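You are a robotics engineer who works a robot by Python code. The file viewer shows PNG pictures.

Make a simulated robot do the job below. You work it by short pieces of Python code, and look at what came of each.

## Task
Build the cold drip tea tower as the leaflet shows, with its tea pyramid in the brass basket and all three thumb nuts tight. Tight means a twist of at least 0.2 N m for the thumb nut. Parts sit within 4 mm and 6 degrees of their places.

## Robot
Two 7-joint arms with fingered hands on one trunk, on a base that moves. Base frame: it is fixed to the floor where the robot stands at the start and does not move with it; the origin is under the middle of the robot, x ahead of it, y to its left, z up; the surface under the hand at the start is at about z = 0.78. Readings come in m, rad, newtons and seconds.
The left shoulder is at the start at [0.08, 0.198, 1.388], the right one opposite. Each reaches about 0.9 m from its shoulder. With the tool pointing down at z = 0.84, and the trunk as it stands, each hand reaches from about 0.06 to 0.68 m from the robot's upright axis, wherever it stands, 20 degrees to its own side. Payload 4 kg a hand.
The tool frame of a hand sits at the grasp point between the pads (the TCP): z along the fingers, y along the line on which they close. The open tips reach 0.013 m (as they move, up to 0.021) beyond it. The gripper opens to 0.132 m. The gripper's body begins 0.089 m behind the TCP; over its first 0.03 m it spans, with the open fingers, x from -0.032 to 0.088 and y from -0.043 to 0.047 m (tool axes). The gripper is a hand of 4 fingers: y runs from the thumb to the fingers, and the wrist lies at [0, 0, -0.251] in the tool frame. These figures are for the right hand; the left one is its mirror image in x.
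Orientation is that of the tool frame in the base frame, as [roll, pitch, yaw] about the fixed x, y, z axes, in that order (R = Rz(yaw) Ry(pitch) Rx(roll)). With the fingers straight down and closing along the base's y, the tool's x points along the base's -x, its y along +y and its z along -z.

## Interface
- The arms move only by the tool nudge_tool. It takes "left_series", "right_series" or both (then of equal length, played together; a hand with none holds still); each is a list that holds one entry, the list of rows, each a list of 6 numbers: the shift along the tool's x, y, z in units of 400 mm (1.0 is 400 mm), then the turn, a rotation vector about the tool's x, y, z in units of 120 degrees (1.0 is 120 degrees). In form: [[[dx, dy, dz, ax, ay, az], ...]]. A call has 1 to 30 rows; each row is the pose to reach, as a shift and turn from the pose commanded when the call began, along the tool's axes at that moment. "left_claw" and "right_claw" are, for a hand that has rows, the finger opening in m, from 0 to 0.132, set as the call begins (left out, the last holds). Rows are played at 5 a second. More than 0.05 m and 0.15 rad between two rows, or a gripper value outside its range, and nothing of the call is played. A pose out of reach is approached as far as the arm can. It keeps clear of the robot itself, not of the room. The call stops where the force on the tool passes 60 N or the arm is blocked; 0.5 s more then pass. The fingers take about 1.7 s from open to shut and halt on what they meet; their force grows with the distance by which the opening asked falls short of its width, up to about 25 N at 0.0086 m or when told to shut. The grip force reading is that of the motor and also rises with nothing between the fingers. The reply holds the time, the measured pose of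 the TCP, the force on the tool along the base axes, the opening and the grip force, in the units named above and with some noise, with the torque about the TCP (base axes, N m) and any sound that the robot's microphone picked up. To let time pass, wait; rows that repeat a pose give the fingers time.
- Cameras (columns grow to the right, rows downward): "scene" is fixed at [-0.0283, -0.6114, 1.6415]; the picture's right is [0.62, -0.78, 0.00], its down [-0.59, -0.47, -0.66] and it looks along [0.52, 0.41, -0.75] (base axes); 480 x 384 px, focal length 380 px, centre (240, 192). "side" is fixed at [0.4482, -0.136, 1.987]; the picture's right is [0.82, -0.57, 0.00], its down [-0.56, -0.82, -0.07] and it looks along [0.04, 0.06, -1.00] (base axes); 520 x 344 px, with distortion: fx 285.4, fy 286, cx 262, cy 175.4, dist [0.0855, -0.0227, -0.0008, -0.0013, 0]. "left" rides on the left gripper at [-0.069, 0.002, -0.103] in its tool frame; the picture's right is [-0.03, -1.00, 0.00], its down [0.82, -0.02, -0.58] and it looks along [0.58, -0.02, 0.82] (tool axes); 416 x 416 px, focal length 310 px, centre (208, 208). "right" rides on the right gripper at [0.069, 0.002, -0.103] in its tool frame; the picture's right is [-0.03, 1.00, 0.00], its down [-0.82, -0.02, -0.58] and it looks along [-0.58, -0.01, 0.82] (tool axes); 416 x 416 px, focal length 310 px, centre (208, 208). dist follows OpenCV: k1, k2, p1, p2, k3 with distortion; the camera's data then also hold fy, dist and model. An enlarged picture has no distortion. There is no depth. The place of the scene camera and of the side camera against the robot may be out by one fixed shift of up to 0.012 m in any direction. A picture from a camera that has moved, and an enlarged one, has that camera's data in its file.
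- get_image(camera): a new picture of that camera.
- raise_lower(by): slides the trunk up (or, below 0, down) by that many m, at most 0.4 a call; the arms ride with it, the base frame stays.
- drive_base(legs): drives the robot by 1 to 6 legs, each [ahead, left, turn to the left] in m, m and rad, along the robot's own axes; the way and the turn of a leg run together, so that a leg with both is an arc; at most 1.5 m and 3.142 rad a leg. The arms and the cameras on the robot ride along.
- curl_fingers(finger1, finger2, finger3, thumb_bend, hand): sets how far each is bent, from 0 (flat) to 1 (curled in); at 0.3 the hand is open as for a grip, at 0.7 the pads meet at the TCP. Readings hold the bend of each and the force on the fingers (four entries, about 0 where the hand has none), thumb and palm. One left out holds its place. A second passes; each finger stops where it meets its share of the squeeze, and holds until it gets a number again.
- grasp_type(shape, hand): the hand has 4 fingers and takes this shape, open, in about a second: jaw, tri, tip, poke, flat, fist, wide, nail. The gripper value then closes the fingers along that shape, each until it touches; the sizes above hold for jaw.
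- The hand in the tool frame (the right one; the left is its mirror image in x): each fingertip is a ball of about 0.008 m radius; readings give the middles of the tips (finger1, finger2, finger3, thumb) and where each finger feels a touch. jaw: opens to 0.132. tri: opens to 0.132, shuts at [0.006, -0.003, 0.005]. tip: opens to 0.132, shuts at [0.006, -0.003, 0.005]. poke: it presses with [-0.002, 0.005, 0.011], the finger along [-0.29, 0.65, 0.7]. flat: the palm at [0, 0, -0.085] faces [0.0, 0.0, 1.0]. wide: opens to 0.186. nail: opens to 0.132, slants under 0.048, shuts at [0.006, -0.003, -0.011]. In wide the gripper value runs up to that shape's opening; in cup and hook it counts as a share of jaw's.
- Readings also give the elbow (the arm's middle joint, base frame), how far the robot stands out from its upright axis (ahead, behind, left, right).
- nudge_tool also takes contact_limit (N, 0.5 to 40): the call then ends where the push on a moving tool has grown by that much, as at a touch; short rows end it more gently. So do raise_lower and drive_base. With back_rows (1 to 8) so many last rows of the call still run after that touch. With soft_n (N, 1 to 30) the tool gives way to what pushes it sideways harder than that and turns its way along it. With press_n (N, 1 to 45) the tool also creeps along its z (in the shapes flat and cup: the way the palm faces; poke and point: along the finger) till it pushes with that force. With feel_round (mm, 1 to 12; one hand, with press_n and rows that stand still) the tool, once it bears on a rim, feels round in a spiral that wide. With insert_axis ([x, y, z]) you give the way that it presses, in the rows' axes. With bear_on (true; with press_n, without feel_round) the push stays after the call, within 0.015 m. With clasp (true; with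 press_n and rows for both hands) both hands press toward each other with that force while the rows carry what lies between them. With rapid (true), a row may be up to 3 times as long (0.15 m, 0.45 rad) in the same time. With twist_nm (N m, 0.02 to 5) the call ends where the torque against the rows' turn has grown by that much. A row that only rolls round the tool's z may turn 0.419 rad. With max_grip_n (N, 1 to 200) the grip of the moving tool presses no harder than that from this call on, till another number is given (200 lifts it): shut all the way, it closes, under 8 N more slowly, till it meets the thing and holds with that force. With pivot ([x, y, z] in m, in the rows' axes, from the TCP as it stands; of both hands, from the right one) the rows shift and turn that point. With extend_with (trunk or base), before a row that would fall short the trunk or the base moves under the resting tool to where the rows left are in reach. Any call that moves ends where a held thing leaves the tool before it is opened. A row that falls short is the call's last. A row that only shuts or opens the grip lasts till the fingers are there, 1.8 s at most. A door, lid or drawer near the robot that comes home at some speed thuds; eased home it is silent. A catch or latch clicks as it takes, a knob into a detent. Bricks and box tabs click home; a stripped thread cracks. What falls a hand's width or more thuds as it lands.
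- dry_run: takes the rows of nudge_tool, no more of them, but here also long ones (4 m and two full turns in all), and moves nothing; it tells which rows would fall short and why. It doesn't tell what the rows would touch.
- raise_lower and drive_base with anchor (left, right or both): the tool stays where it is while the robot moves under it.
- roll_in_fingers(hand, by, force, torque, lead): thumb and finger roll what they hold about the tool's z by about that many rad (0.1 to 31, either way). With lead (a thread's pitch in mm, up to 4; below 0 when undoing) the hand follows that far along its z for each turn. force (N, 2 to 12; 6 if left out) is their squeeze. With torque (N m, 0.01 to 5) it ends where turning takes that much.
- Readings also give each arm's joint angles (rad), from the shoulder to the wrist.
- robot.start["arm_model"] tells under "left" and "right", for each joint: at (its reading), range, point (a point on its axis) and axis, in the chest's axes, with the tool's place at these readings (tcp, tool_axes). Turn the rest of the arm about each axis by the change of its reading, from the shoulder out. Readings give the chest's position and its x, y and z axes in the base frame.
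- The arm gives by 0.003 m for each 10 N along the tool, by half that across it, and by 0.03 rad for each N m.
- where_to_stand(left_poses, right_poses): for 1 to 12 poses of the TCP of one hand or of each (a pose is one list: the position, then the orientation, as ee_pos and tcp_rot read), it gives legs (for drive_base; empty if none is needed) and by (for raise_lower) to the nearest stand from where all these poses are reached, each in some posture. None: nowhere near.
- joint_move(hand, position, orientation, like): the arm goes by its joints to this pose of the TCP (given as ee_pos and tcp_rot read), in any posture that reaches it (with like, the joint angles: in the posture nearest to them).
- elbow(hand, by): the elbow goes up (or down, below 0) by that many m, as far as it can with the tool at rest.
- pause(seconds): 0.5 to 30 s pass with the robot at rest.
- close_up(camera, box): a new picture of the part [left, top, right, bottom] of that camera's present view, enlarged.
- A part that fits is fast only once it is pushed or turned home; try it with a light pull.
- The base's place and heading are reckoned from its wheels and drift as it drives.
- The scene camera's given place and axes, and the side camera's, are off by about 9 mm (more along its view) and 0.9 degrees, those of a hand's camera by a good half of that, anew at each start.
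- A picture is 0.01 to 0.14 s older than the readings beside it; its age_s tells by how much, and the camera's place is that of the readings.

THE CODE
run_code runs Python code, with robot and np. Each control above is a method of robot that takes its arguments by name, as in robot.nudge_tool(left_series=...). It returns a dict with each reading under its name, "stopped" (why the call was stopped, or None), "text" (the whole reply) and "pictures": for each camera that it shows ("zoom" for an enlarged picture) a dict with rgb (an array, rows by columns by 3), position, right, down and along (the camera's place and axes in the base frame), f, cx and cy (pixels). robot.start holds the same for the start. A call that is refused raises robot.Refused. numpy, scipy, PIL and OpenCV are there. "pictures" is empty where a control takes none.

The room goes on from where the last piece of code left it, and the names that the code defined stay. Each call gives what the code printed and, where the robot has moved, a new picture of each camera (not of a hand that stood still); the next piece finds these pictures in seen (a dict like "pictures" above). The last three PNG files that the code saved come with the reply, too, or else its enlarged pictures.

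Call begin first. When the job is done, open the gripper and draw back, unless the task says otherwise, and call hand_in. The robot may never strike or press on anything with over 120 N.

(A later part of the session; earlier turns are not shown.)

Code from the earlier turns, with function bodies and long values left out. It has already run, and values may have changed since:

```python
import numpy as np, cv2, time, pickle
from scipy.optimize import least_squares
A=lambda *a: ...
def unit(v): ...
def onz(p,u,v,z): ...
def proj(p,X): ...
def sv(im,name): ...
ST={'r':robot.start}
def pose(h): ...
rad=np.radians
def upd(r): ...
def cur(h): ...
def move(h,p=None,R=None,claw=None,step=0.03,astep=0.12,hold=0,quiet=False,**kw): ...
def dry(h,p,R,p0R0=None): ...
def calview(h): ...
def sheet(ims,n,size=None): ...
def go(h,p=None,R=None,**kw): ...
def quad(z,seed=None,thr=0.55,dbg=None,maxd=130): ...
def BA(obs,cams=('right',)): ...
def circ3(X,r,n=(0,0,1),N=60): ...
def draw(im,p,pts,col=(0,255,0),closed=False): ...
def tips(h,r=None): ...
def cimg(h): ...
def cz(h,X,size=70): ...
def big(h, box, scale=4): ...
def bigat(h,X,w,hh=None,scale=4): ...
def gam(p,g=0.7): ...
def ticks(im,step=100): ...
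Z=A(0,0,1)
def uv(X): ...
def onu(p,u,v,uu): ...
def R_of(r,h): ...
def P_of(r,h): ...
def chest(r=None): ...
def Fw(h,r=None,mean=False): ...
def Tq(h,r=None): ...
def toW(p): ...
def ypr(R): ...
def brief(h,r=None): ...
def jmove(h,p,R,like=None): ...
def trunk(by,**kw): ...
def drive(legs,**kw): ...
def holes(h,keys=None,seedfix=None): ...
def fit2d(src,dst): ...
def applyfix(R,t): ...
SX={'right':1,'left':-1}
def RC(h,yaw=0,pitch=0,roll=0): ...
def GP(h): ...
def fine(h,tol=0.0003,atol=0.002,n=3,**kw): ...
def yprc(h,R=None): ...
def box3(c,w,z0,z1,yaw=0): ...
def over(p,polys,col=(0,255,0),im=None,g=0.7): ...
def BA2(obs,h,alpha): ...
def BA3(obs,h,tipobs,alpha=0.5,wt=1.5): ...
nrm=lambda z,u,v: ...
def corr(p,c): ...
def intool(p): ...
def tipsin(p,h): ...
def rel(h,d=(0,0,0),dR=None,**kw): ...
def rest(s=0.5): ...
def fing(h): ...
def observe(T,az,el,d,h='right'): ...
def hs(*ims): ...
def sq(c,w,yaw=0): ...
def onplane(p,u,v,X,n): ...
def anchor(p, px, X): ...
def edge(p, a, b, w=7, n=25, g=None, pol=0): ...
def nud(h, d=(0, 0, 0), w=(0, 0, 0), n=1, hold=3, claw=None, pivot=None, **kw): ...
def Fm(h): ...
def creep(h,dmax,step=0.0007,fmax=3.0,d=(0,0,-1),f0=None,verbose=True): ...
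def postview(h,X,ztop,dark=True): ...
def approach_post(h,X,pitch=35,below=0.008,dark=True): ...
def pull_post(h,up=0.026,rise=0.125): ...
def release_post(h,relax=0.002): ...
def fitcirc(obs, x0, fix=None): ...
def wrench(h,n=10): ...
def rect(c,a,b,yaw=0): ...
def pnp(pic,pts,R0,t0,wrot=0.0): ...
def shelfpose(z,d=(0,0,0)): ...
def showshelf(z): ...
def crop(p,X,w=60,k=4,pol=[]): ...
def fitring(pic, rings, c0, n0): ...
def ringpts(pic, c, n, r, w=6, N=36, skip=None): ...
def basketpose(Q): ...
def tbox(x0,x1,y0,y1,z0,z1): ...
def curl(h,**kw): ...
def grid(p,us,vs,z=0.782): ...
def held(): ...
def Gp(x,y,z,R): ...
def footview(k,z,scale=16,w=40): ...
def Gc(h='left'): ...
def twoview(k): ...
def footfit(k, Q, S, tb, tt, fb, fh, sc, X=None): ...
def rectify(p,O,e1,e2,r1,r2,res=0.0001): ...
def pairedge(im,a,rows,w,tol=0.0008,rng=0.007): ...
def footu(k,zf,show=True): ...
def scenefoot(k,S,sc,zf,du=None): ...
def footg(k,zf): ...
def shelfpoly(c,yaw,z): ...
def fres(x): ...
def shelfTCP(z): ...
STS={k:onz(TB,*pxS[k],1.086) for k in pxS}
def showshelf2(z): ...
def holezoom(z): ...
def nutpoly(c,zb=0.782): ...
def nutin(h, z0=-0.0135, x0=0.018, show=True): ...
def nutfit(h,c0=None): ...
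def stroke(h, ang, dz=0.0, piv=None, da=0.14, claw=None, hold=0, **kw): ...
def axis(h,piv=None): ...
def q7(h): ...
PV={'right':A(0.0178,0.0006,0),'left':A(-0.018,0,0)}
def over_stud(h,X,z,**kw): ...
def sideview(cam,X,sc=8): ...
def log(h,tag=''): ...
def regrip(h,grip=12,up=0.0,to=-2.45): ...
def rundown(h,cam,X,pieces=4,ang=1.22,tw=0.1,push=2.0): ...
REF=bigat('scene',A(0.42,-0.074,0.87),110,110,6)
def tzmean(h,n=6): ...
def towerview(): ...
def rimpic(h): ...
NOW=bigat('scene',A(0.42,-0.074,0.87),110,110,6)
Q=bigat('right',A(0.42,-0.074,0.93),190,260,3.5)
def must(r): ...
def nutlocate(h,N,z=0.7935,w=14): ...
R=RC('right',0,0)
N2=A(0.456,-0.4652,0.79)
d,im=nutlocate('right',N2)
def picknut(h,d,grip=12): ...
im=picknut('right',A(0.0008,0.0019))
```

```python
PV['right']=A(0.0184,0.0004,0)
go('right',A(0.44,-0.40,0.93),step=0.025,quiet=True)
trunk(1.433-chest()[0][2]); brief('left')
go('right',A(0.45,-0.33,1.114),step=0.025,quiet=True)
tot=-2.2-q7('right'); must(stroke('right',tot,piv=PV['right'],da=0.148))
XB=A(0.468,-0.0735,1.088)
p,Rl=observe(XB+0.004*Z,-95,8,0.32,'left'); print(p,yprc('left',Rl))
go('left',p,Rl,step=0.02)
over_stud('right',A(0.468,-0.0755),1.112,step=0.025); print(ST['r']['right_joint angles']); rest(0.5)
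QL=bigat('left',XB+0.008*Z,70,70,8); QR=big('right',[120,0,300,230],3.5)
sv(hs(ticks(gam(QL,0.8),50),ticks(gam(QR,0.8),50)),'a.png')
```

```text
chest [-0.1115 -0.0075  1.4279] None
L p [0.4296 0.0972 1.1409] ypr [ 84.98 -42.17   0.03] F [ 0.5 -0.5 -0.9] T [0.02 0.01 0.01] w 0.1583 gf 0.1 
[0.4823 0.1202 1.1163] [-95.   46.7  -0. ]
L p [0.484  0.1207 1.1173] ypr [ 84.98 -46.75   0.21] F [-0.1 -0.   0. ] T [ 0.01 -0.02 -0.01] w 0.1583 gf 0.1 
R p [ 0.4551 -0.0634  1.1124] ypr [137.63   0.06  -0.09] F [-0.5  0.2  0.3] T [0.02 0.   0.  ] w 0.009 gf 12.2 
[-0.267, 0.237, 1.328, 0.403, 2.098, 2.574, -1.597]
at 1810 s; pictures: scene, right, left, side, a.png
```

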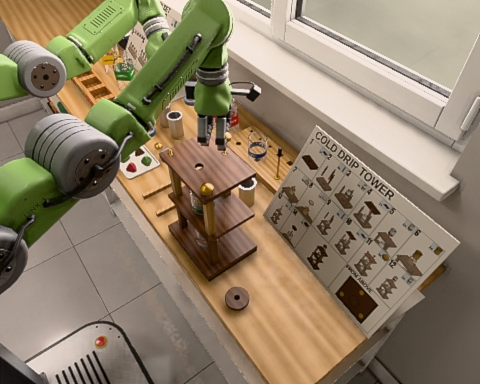

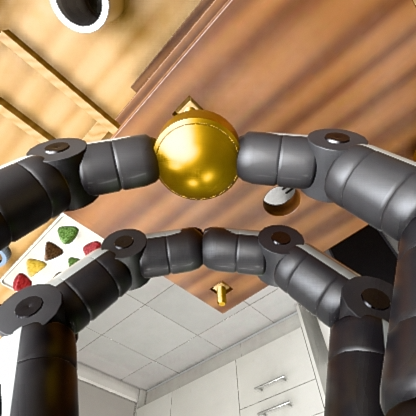

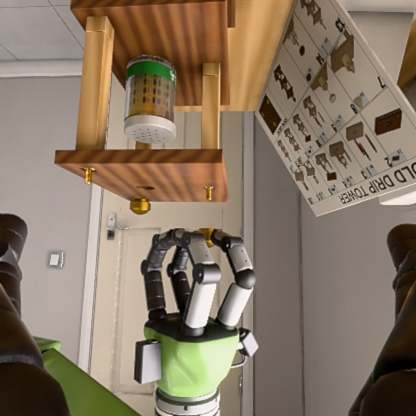

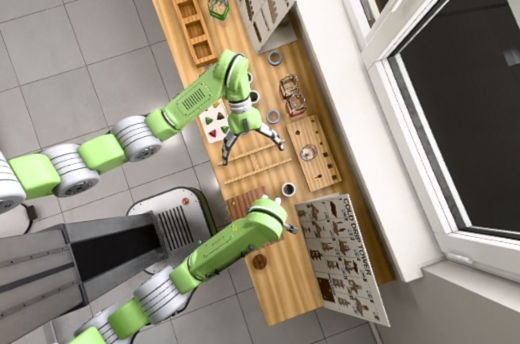

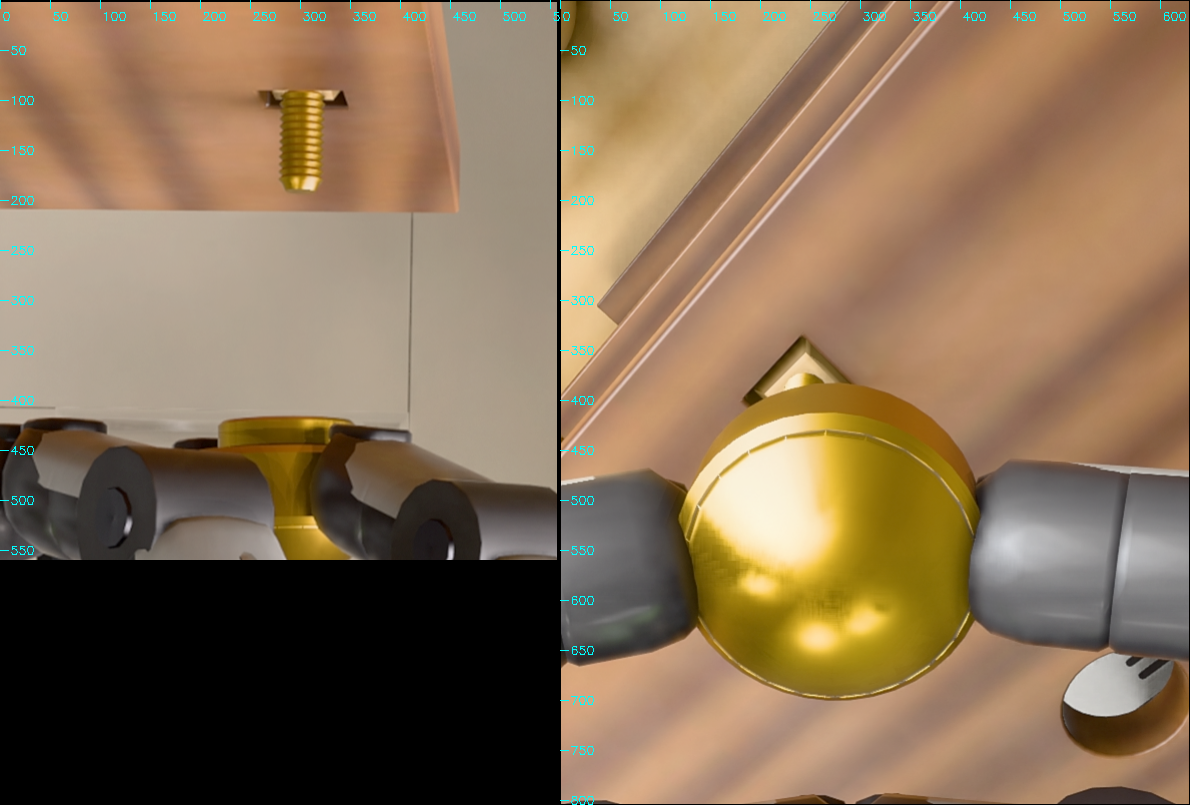

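```python
Pt=intool(QR); z=0.040
a=onz(Pt,243,336,z); b=onz(Pt,182,402,z); e=unit(b-a); n_=A(-e[1],e[0],0); n_=n_*np.sign(-n_[0]); hc=(a+b)/2+n_*0.00565; print(hc,np.linalg.norm(a-b))
sb=onz(Pt,245,372,z+0.0015)+A(-0.003,0,0); print(sb)
nL=unit((XB-QL['position'])*A(1,1,0)); eL=A(nL[1],-nL[0],0)
st=onplane(QL,301,190,XB,nL); bl=onplane(QL,219,421,XB,nL); br=onplane(QL,354,422,XB,nL); lat=((bl+br)/2-st)@eL; print('lat',lat,eL,st,bl)
dW=QR['Rt']@((hc+sb)/2-PV['right']); dW[2]=0; print(dW,dW@eL)
dW=dW+eL*(-lat-dW@eL)*0.7
must(rel('right',[dW[0],dW[1],-0.012],step=0.006,quiet=True))
must(stroke('right',-0.6,piv=PV['right'],da=0.14))
must(rel('right',[0,0,-(bl[2]-st[2]-0.012-0.003)],step=0.005,contact_limit=2)); rest(0.5)
QL=bigat('left',XB,50,44,12); SS=bigat('scene',XB,40,36,14)
sv(hs(ticks(gam(QL,0.8),50),ticks(over(SS,[circ3(A(*STS['B'][:2],z),0.0135,Z) for z in (1.1005,1.092)],g=0.8),50)),'a.png'); print(axis('right',PV['right']),q7('right'))
```

```text
[ 0.016  -0.0043  0.04  ] 0.011553546825527278
[ 0.0161 -0.0041  0.0415]
lat 0.0010961601204057714 [-0.9967  0.0812  0.    ] [ 0.4704 -0.0737  1.0841] [ 0.4607 -0.0729  1.1145]
[0.0014 0.005  0.    ] -0.000995467344274891
R p [ 0.4503 -0.068   1.0869] ypr [172.01  -0.23   0.15] F [ 0.6 -0.5 -0.9] T [-0.    0.01 -0.01] w 0.0089 gf 12.2 
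[ 0.4696 -0.0709  1.0861] -2.084
at 1815 s; pictures: scene, right, side, a.png
```

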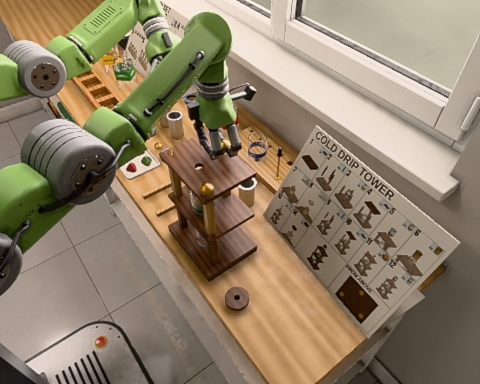

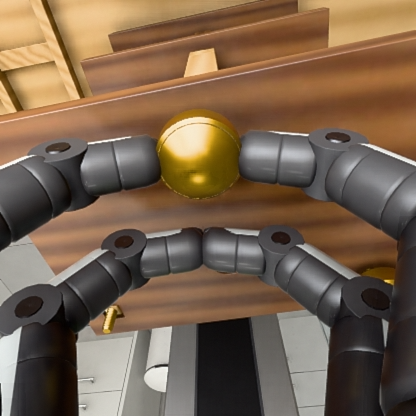

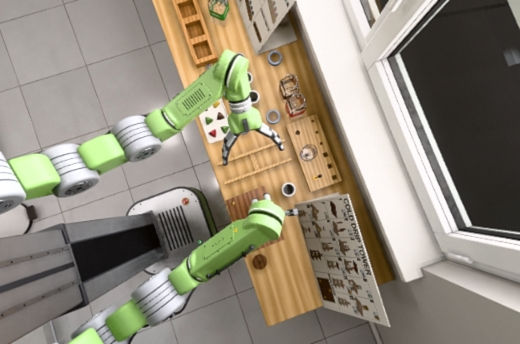

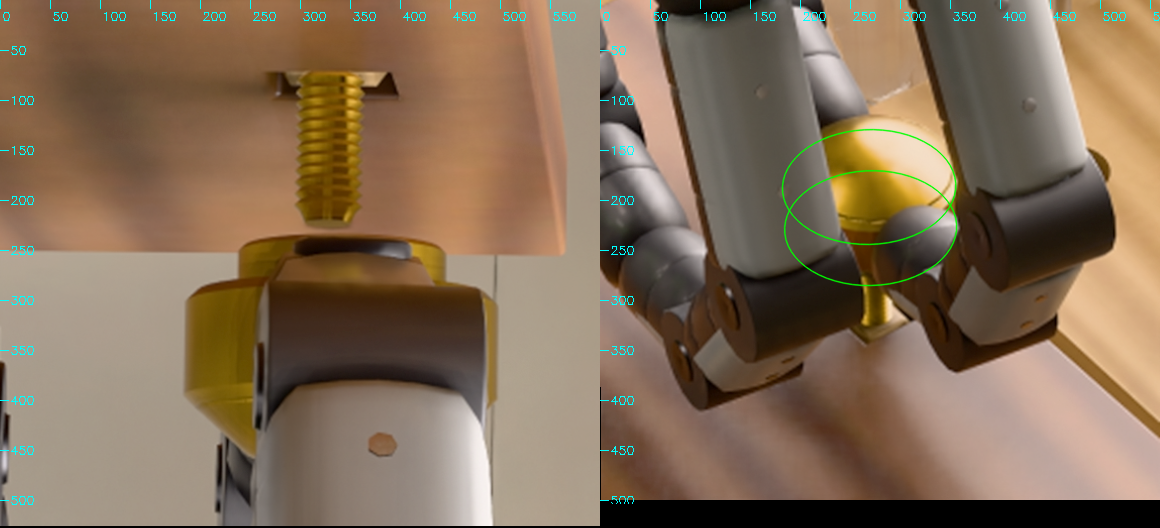

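```python
SS2=bigat('scene',XB,30,28,22); sv(ticks(gam(SS2,0.8),50),'a.png')
print(onz(SS,268,347,1.073)+A(0.0057,0.0057,0),STS['B'])
print(onplane(QL,328,226,XB,nL),onplane(QL,331,85,XB,nL),onplane(QL,184,392,XB,nL),onplane(QL,498,398,XB,nL),onplane(QL,238,245,XB,nL),onplane(QL,446,250,XB,nL))
```

```text
[ 0.4685 -0.0711  1.073 ] [ 0.4676 -0.0717  1.086 ]
[ 0.4703 -0.0737  1.0846] [ 0.4703 -0.0737  1.0721] [ 0.4583 -0.0727  1.0995] [ 0.4853 -0.0749  1.0992] [ 0.4626 -0.0731  1.0865] [ 0.4806 -0.0745  1.0864]
at 1815 s; pictures: a.png
```

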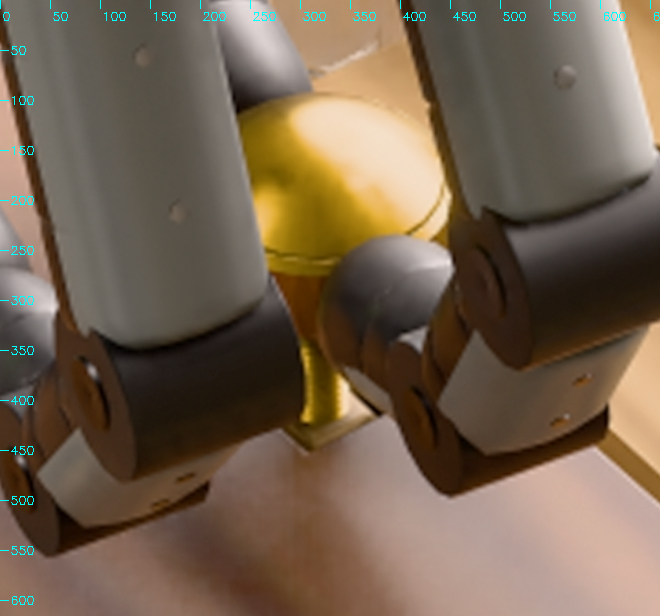

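```python
nud('right',[-0.0014,-0.0023,0])
QL=bigat('left',XB,50,44,12); SS=bigat('scene',XB,30,28,20)
sv(hs(ticks(gam(QL,0.8),50),ticks(over(SS,[circ3(A(0.4682,-0.0713,z),0.0135,Z) for z in (1.1002,1.0905)]+[sq(A(0.4682,-0.0713,1.073),0.0113,0.45)],g=0.8),50)),'a.png')
```

```text
at 1815 s; pictures: scene, side, a.png
```

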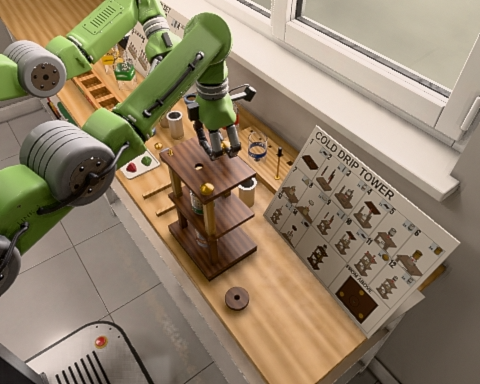

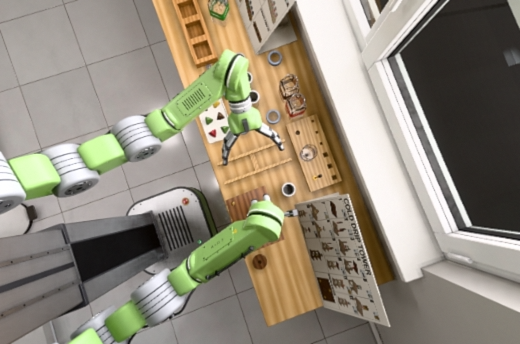

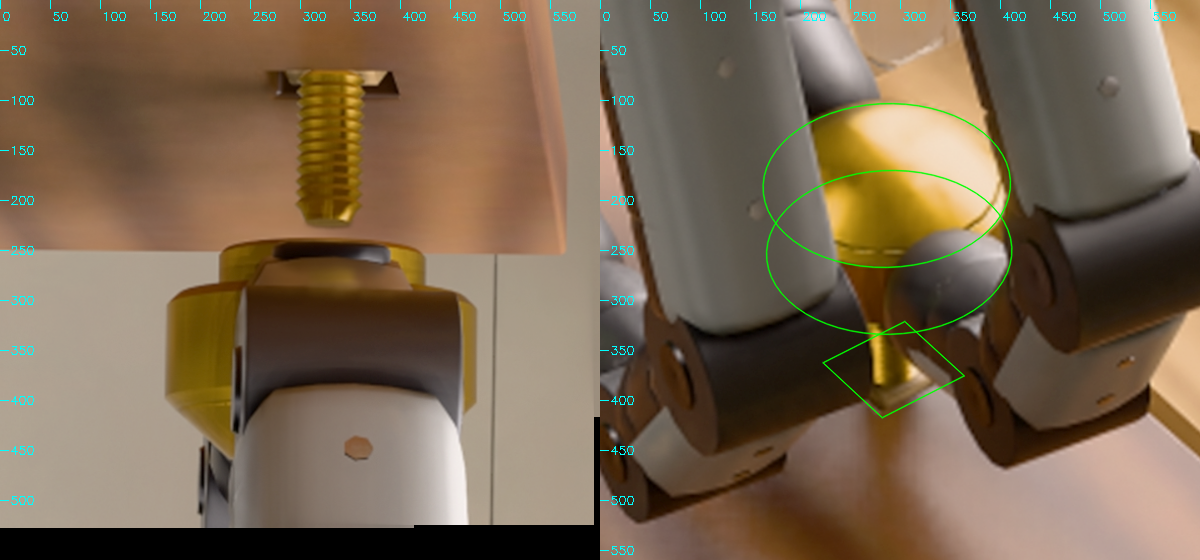

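```python
nud('right',[0.0004,-0.0002,0])
f0,t0=wrench('right',6); print(f0,t0)
s,F=creep('right',0.015,0.0007,1.5,f0=f0); log('right')
sv(sideview('left',XB,10),'a.png')
```

```text
[-0.1439  0.0786 -0.5883] [-0.011   0.0161  0.015 ]
creep [(0.7, [0.5, 0.0, 0.0]), (1.4, [-0.1, -0.1, 0.0]), (2.1, [0.4, -0.3, 0.0]), (2.8, [0.3, -0.2, 0.1]), (3.5, [0.2, -0.1, -0.1]), (4.2, [0.2, -0.1, -0.3]), (4.9, [0.1, -0.0, 0.1]), (5.6, [0.2, 0.0, 0.2]), (6.3, [-0.1, -0.1, -0.1]), (7.0, [0.1, 0.4, -0.5]), (7.7, [0.3, 0.1, -0.3]), (8.4, [0.3, -0.1, -0.2]), (9.1, [-0.1, 0.2, 0.1]), (9.8, [0.1, -0.0, -1.0]), (10.5, [0.2, -0.0, -1.4]), (11.2, [0.7, 0.4, 0.7]), (11.9, [0.7, 0.5, 2.9])] 
 q7 -2.07 axis [ 0.4691 -0.0742  1.0756] F [0.7 0.5 2.9] Tz -0.01 ff [12.8, 0.0, 0.1, 0.1, 13.0]  []
at 1835 s; pictures: scene, right, side, a.png
```

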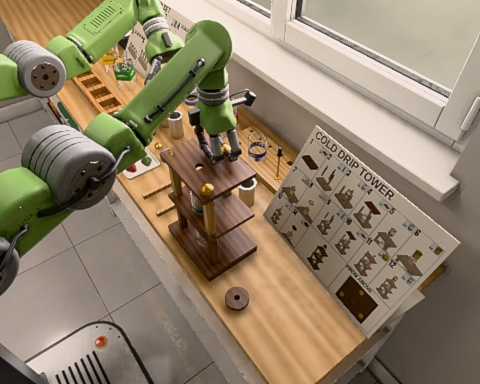

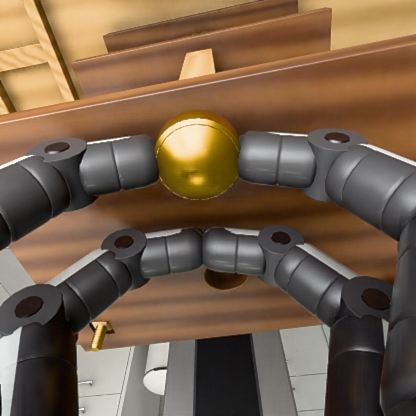

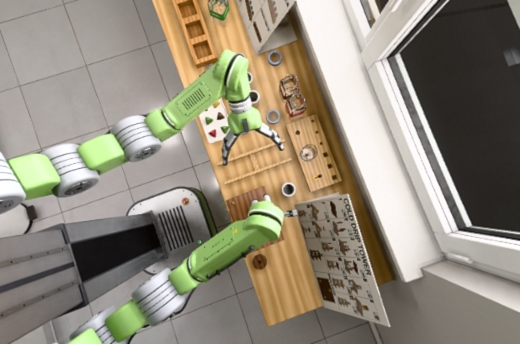

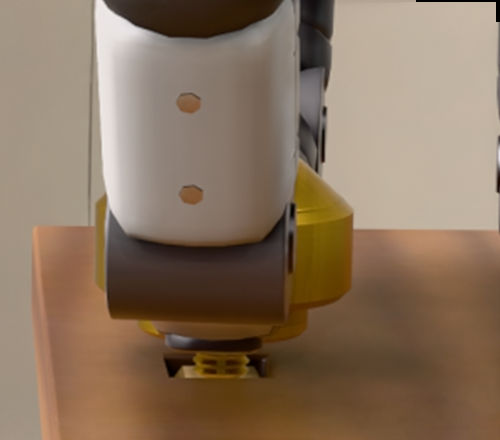

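```python
def rundown2(h,cam,X,pieces=4,ang=1.17,tw=0.09,push=1.5,pic=True):
    F=Fm(h)-f0; tzs=[]
    for i in range(pieces):
        dz=0.001*ang/6.283+np.clip((push-F[2])*0.0003,-0.0005,0.0005)
        r=stroke(h,ang,dz=dz,piv=PV[h],da=0.12,hold=3,twist_nm=tw); F,Tz=log(h)
        if r['stopped'] or np.linalg.norm(F[:2])>2: return False
        if Tz>0.06 and tzmean(h,4)>0.06: return False
    return True
ims=[]
ok=rundown2('right','left',XB); ims.append(sideview('left',XB))
for j in range(2):
    if not ok: break
    regrip('right',up=0.002 if j==0 else 0.0013,to=-2.3); nud('right',[0,0,-0.0005])
    ok=rundown2('right','left',XB); ims.append(sideview('left',XB))
sv(hs(*ims),'a.png'); print(ok)
```

```text
q7 -0.99 axis [ 0.4676 -0.0739  1.076 ] F [0.7 0.1 0.5] Tz -0.05 ff [12.1, 0.1, 0.0, 0.1, 12.9]  []
 q7 0.05 axis [ 0.4684 -0.0728  1.0738] F [0.9 0.4 3.3] Tz -0.01 ff [13.0, 0.0, 0.1, 0.1, 13.0]  []
 q7 1.17 axis [ 0.4697 -0.0732  1.0741] F [0.8 0.  1.8] Tz 0.01 ff [12.6, 0.0, 0.0, 0.1, 12.0]  []
 q7 2.33 axis [ 0.4687 -0.0737  1.0733] F [-0.   0.3  0.7] Tz -0.01 ff [11.8, 0.0, 0.1, 0.0, 11.4]  []
grip q7 -1.91 axis [ 0.467  -0.0747  1.0753] F [0.3 0.2 0.5] Tz 0.00 ff [11.2, 0.0, 0.0, 0.1, 11.8]  []
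 q7 -0.81 axis [ 0.4668 -0.0742  1.0748] F [ 0.6  0.6 -0.1] Tz 0.01 ff [11.2, 0.0, 0.0, 0.0, 12.1]  []
 q7 0.26 axis [ 0.4681 -0.074   1.0741] F [ 1.  -0.2  0.6] Tz 0.00 ff [11.5, 0.1, 0.1, 0.0, 12.0]  []
 q7 1.24 axis [ 0.4683 -0.0742  1.0732] F [ 0.9 -0.   0.5] Tz -0.01 ff [12.2, 0.1, 0.0, 0.0, 11.7]  []
 q7 2.39 axis [ 0.4683 -0.0743  1.074 ] F [ 0.3 -0.5  0.7] Tz 0.01 ff [12.3, 0.1, 0.0, 0.0, 12.1]  []
grip q7 -1.91 axis [ 0.4671 -0.0731  1.0732] F [ 0.3 -0.   0.5] Tz 0.00 ff [10.9, 0.1, 0.0, 0.0, 11.3]  []
 q7 -0.80 axis [ 0.469 -0.072  1.072] F [0.9 0.2 0.2] Tz 0.03 ff [11.1, 0.0, 0.1, 0.1, 11.9]  []
 q7 0.26 axis [ 0.4662 -0.0741  1.0727] F [0.9 0.1 0.4] Tz 0.04 ff [11.7, 0.0, 0.1, 0.1, 12.1]  []
 q7 1.24 axis [ 0.4671 -0.0742  1.0719] F [1.5 0.3 2. ] Tz -0.01 ff [13.0, 0.0, 0.1, 0.0, 12.4]  []
 q7 2.39 axis [ 0.4681 -0.074   1.0727] F [0.6 0.  1.3] Tz -0.02 ff [12.7, 0.0, 0.1, 0.0, 12.4]  []
True
at 1896 s; pictures: scene, right, side, a.png
```

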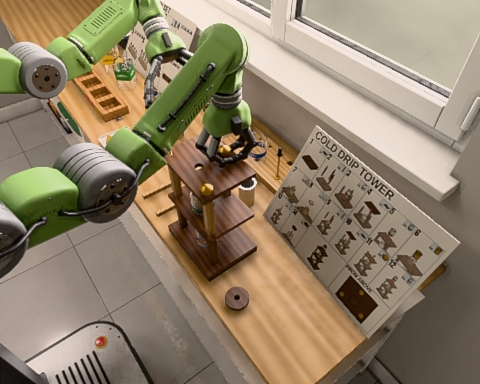

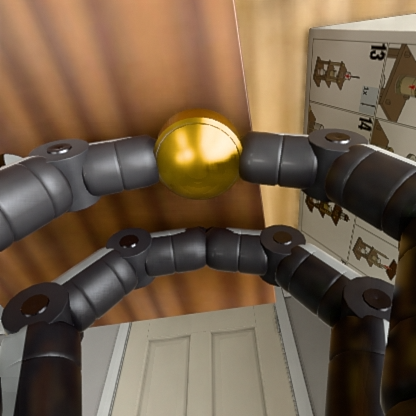

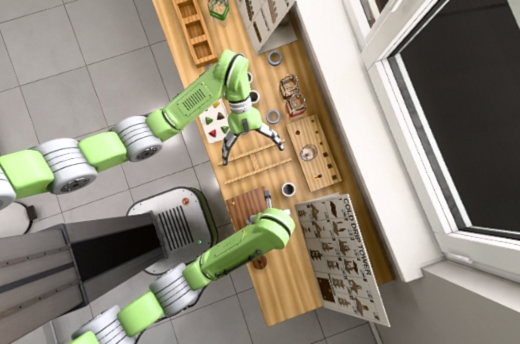

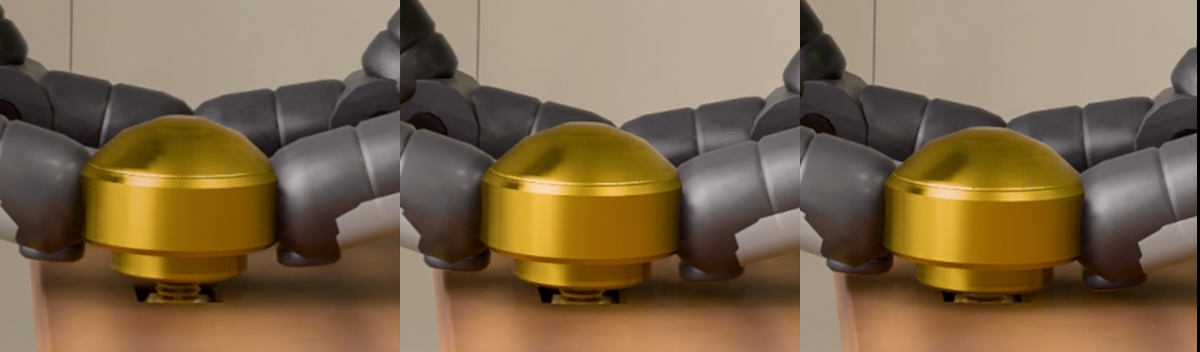

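```python
ims=[]; nud('right',[0.0006,0,0])
for j in range(3):
    regrip('right',up=0.003 if j==0 else 0.0014,to=-2.3); nud('right',[0,0,-0.0005])
    ok=rundown2('right','left',XB,push=1.0); ims.append(sideview('left',XB))
    if not ok: break
sv(hs(*ims),'a.png'); print(ok)
```

```text
grip q7 -1.92 axis [ 0.4694 -0.0728  1.0746] F [0.2 0.2 0.5] Tz -0.01 ff [12.3, 0.1, 0.1, 0.0, 11.5]  []
 q7 -0.81 axis [ 0.4686 -0.0726  1.0742] F [0.4 0.4 0.5] Tz -0.02 ff [11.7, 0.0, 0.0, 0.0, 12.1]  []
 q7 0.25 axis [ 0.4687 -0.0739  1.0743] F [1.4 0.4 2.1] Tz -0.00 ff [12.1, 0.0, 0.1, 0.1, 12.5]  []
 q7 1.24 axis [ 0.4693 -0.0736  1.0734] F [0.4 0.3 0.7] Tz -0.01 ff [11.9, 0.0, 0.0, 0.0, 11.7]  []
 q7 2.39 axis [ 0.4687 -0.0738  1.0728] F [0.7 0.4 0.6] Tz 0.02 ff [12.0, 0.1, 0.0, 0.0, 11.5]  []
grip q7 -1.89 axis [ 0.4699 -0.0726  1.0758] F [ 0.2 -0.   0.7] Tz -0.02 ff [10.2, 0.0, 0.1, 0.0, 10.5]  []
 q7 -0.79 axis [ 0.4686 -0.0731  1.0749] F [ 0.9 -0.4  1. ] Tz 0.03 ff [11.0, 0.0, 0.0, 0.0, 11.5]  []
 q7 0.27 axis [ 0.4688 -0.0737  1.0748] F [-0.2  0.4  2.6] Tz -0.04 ff [12.2, 0.1, 0.0, 0.1, 11.5]  []
 q7 1.27 axis [ 0.4686 -0.0733  1.075 ] F [0.4 0.4 0.5] Tz -0.01 ff [11.8, 0.1, 0.0, 0.0, 11.0]  []
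 q7 2.39 axis [ 0.4692 -0.074   1.0739] F [0.9 0.6 1.3] Tz 0.03 ff [11.7, 0.0, 0.0, 0.0, 11.1]  []
grip q7 -1.93 axis [ 0.4683 -0.0736  1.0741] F [0.4 0.1 0.4] Tz -0.03 ff [10.7, 0.0, 0.0, 0.1, 11.3]  []
 q7 -0.82 axis [ 0.4679 -0.0721  1.0746] F [-0.1 -0.1 -1.6] Tz 0.03 ff [11.2, 0.1, 0.1, 0.1, 11.4]  []
 q7 0.14 axis [ 0.4684 -0.0744  1.0731] F [-0.1 -0.1 -1.6] Tz 0.04 ff [12.4, 0.0, 0.0, 0.1, 13.8] stopped in row 10 (right hand): the torque grew by the amount asked; the commanded pose is now the measured one []
False
at 1968 s; pictures: scene, right, side, a.png
```

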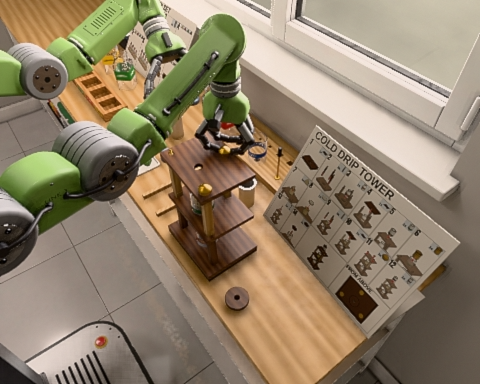

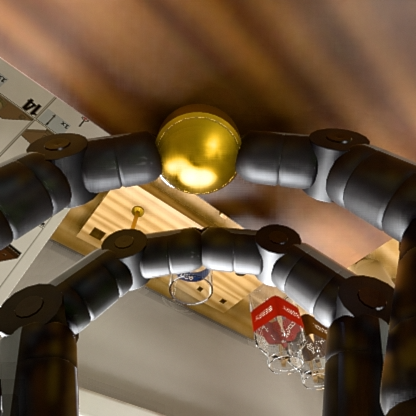

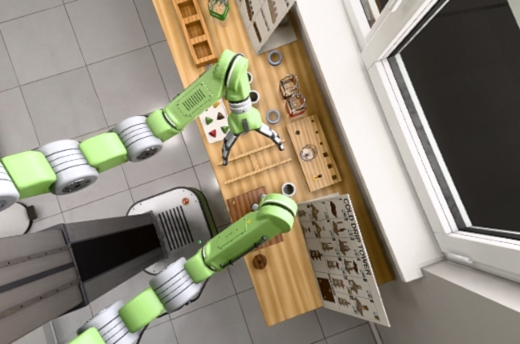

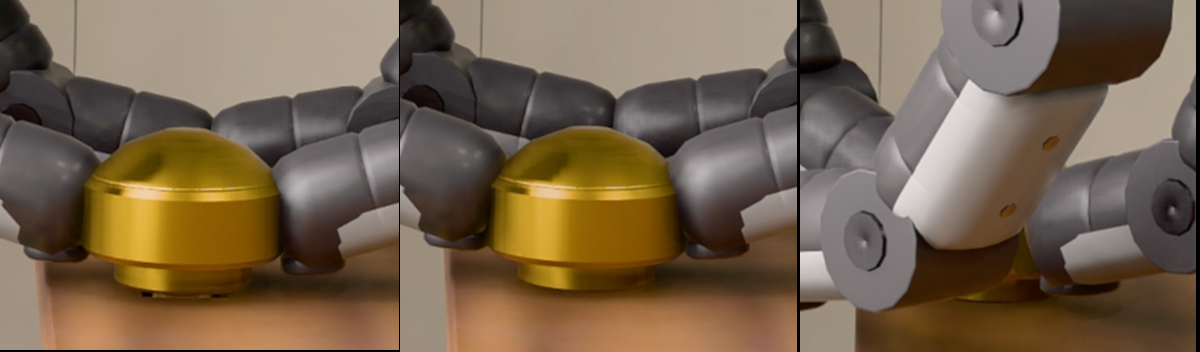

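```python
nud('right',[0,0,0.0005],claw=0.036); move('right',hold=3)
print(yprc('right'))
go('left',A(0.43,0.16,1.12),RC('left',-90,25),step=0.025,quiet=True)
r=upd(robot.grasp_type(shape='jaw',hand='left')); move('left',claw=0.003,hold=6,quiet=True,max_grip_n=200)
Rv=RC('left',-89.55,0)
print(dry('left',A(0.385,0.075,1.075),Rv)[:200])
go('left',A(0.385,0.10,1.085),Rv,step=0.02,quiet=True)
go('left',A(0.375,0.058,1.072),Rv,step=0.012); rest(0.5)
Q=big('left',[0,0,416,416],2); sv(ticks(over(Q,shelfpoly(A(0.4201,-0.0735),0.45,1.073)+shelfpoly(A(0.4201,-0.0735),0.45,1.061)[:1]),50),'a.png')
```

```text
R p [ 0.4823 -0.0624  1.0749] ypr [40.69 -0.34 -0.15] F [ 0.1 -0.9  0.2] T [-0.03  0.03 -0.01] w 0.0364 gf 0.0 
[40.69 -0.34 -0.15]
every row is in reach
left fingertips at the last pose, as now bent (base frame): [[0.388, -0.002, 1.071], [0.379, -0.036, 1.071], [0.397, -0.041, 1.071], [0.406, -0.006, 1.07]]
L p [0.3754 0.0597 1.0732] ypr [90.19 -0.   -0.03] F [-0.2  0.3  0. ] T [0.03 0.02 0.  ] w 0.0024 gf 0.2
at 1983 s; pictures: scene, right, left, side, a.png
```

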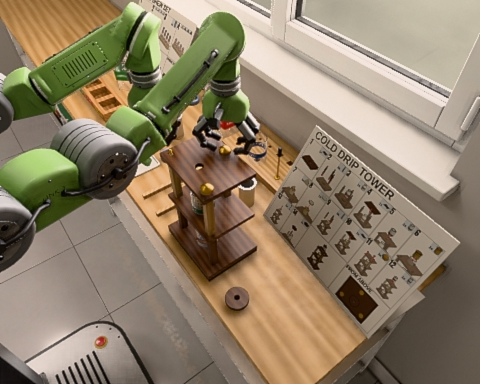

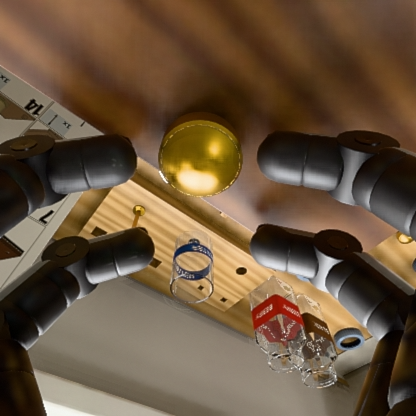

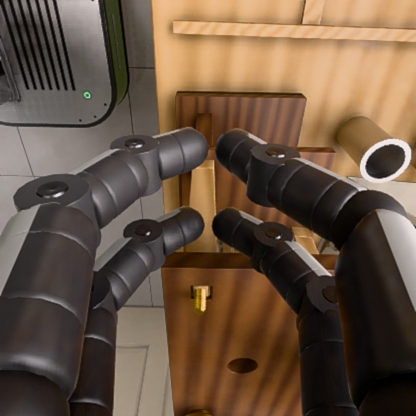

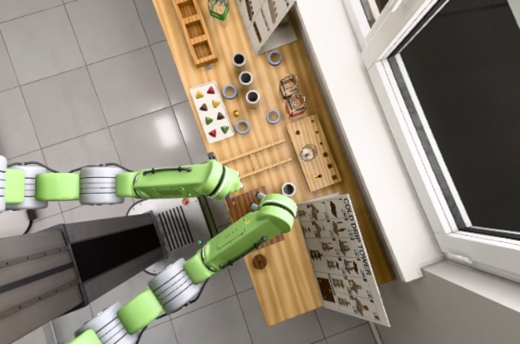

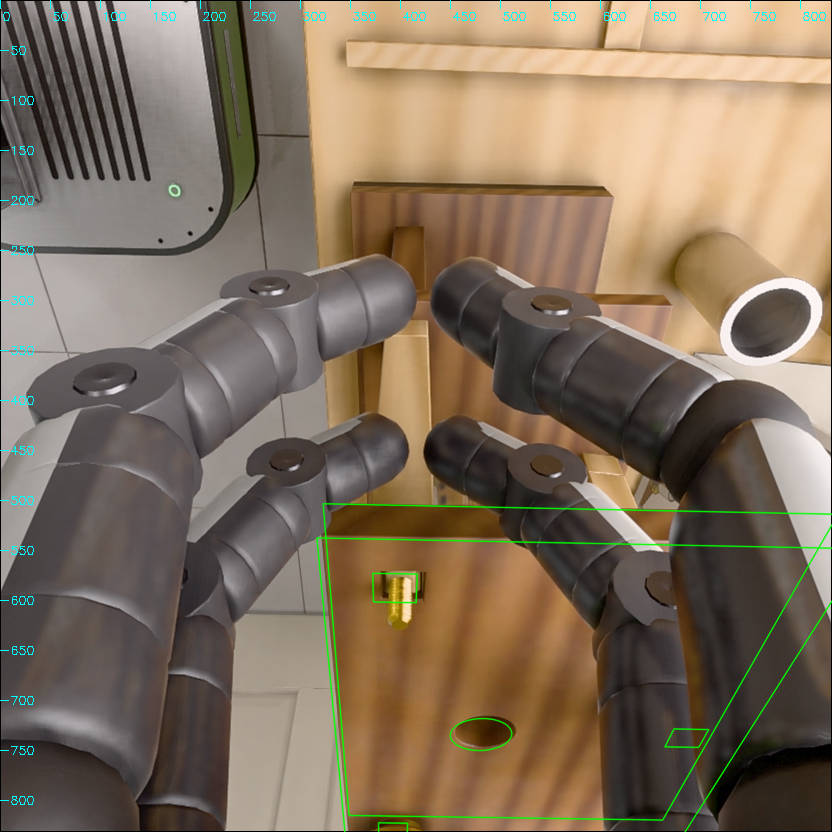

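```python
must(stroke('right',-rad(125-40.7),piv=PV['right'],da=0.14,hold=2))
fl0,tl0=wrench('left',4)
must(rel('left',[0,-0.010,0],step=0.004,contact_limit=1.5))
s,F=creep('left',0.012,0.0008,0.45,d=(0,-1,0),f0=fl0); brief('left'); fing('left')
Q=big('left',[0,0,416,416],2); sv(ticks(over(Q,shelfpoly(A(0.4201,-0.0735),0.45,1.073)+shelfpoly(A(0.4201,-0.0735),0.45,1.061)[:1]),50),'a.png')
sv(gam(big('right',[110,70,310,270],3),0.8),'b.png')
```

```text
L p [0.3753 0.0492 1.0729] ypr [90.14 -0.   -0.03] F [-0.  -0.6  0.4] T [0.02 0.03 0.01] w 0.0024 gf 0.1 
creep [(0.8, [-0.1, -0.1, -0.0]), (1.6, [0.0, -0.2, -0.0]), (2.4, [0.1, -0.0, -0.3]), (3.2, [-0.3, 0.2, -0.3]), (4.0, [-0.0, -0.1, 0.3]), (4.8, [-0.1, 0.3, -0.4]), (5.6, [-0.4, 0.0, 0.1]), (6.4, [-0.1, -0.1, -0.3]), (7.2, [0.2, 0.6, -0.1])] 
L p [0.3763 0.0417 1.0726] ypr [90.14 -0.   -0.03] F [-0.3  1.2  1.3] T [-0.05 -0.01 -0.03] w 0.0024 gf 0.0 
  ff [0.0, 0.5, 0.8, 0.0, 0.1, 0.1] tips [[-0.0171, 0.0094, 0.0053], [0.0181, 0.0094, 0.0054], [0.018, -0.0097, 0.0049], [-0.0176, -0.0086, 0.0057]] {'left_touch': [None, [0.0262, 0.0117, 0.0027], [0.0265, -0.0116, 0.003], None]}
at 1997 s; pictures: scene, right, left, side, a.png, b.png
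```

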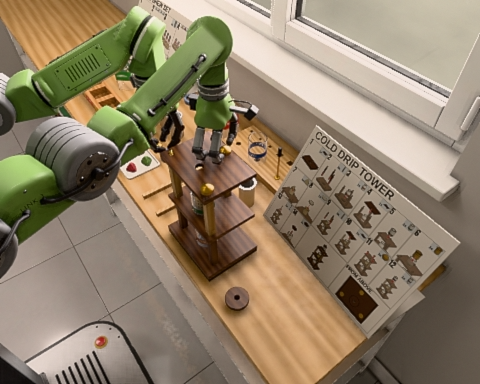

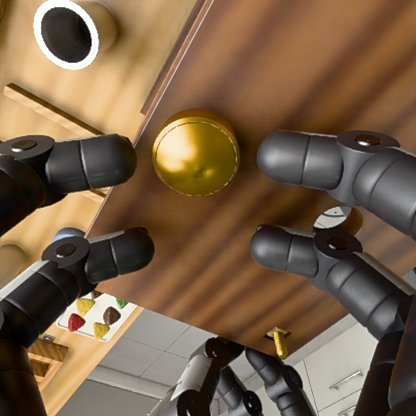

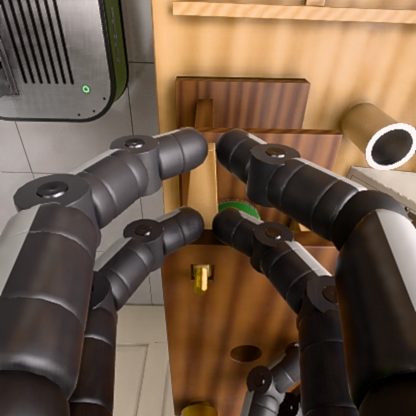

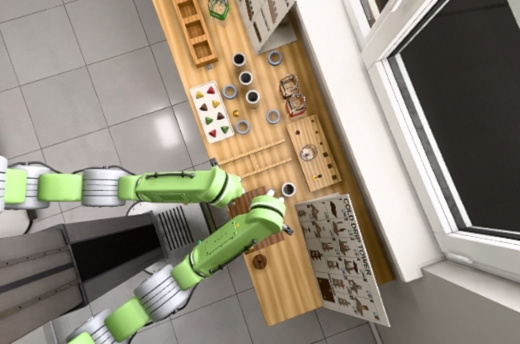

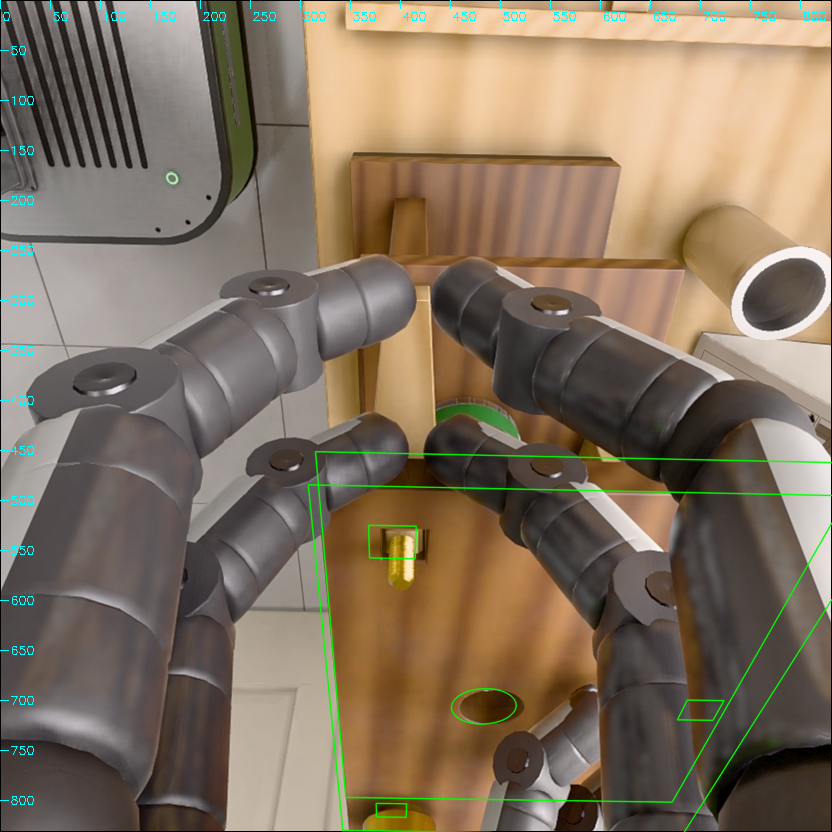

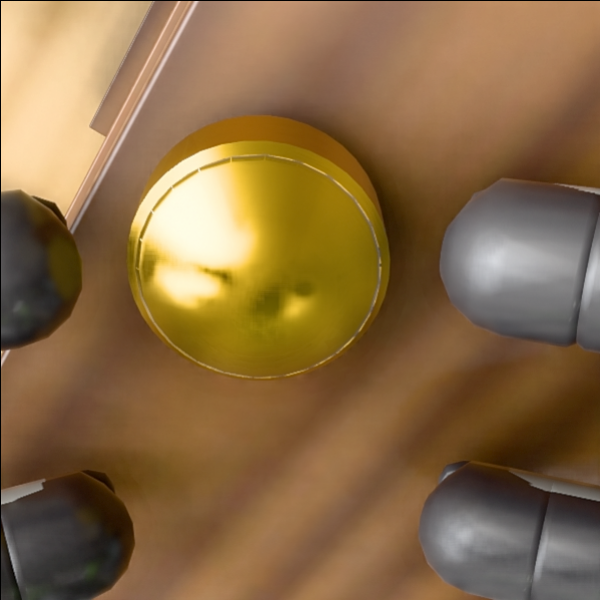

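```python
import time, inspect, glob
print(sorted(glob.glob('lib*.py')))
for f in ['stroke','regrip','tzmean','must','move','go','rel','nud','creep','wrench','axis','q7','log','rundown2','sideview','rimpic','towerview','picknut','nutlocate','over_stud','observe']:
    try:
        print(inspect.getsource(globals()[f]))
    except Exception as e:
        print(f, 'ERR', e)
```

```text
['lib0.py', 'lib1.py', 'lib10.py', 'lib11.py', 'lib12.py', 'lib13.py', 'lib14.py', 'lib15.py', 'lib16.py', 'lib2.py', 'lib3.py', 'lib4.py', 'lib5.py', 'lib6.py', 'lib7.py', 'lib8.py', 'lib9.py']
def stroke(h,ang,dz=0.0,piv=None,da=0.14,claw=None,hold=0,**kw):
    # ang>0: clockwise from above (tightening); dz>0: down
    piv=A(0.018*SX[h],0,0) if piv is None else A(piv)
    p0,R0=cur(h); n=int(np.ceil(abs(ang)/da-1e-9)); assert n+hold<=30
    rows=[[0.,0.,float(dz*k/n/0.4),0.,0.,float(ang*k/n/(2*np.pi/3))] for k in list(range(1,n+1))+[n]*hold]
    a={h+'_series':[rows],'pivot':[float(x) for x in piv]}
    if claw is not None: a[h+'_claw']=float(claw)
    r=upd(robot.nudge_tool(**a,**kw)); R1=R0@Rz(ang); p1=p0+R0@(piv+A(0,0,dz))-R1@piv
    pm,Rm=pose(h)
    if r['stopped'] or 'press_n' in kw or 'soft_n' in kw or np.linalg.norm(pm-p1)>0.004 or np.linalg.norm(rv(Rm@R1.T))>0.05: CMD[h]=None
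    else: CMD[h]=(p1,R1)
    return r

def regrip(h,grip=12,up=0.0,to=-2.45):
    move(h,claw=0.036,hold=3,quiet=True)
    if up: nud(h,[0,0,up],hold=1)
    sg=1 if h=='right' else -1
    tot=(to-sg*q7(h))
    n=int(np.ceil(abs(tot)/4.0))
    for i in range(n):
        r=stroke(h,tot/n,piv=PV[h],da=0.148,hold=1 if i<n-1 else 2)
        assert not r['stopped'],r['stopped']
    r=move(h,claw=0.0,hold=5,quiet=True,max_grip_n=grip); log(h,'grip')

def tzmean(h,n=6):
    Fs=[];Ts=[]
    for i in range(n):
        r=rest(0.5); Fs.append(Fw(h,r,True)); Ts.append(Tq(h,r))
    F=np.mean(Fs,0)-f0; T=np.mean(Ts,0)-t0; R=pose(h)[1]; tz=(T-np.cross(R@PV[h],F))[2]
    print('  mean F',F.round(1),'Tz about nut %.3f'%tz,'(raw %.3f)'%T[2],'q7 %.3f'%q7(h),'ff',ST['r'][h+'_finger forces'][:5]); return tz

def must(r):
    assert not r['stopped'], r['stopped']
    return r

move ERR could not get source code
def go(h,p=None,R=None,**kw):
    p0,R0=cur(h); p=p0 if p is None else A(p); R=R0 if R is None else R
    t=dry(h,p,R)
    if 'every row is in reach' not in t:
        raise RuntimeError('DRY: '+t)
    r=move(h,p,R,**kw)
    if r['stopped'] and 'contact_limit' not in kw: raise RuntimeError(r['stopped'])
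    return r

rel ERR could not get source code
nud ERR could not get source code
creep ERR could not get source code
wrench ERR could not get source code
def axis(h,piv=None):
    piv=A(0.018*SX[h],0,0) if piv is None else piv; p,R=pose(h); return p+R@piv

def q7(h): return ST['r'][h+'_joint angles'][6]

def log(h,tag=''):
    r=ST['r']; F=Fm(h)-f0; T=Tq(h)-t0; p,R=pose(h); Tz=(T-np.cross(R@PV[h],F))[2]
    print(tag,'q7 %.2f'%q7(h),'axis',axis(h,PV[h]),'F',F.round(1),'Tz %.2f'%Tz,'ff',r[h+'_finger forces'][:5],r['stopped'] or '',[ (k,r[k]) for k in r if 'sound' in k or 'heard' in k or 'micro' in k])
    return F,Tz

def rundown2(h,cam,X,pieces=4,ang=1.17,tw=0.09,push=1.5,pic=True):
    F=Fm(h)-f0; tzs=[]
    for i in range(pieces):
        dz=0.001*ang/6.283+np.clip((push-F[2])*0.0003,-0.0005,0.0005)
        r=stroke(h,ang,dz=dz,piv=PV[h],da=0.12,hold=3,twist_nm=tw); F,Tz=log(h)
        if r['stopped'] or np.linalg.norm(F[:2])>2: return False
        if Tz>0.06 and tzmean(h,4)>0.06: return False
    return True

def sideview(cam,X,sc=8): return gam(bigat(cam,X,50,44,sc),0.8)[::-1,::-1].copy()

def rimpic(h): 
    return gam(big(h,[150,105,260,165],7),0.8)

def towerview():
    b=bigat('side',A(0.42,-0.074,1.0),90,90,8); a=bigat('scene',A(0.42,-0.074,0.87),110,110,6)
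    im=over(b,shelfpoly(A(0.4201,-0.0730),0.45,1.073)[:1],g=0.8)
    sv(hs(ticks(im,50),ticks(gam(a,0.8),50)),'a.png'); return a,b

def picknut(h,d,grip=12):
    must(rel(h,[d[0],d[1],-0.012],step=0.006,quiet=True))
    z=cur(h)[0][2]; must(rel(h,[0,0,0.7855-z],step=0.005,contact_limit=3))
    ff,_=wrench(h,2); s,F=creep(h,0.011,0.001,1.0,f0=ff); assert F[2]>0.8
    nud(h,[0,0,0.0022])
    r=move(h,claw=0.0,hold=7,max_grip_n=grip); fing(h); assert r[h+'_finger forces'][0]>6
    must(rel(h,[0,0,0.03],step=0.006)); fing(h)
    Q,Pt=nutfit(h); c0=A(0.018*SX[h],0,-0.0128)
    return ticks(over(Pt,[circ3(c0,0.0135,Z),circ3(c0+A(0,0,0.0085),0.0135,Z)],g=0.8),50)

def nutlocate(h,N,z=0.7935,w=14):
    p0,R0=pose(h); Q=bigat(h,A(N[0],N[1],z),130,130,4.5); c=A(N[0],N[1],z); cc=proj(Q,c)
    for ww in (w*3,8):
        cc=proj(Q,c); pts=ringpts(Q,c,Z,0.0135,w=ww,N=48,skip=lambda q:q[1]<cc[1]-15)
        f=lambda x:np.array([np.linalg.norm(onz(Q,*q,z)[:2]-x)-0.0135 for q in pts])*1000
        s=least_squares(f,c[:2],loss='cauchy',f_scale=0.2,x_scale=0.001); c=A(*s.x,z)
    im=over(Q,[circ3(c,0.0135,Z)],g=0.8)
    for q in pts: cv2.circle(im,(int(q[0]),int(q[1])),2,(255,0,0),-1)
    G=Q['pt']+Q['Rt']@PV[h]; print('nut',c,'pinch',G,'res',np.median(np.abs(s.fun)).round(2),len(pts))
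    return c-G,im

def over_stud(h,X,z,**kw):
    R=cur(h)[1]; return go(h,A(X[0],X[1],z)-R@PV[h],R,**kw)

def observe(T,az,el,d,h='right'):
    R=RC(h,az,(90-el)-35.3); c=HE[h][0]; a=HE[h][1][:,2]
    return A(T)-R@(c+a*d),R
at 1997 s; pictures: none, as the robot has not moved
```

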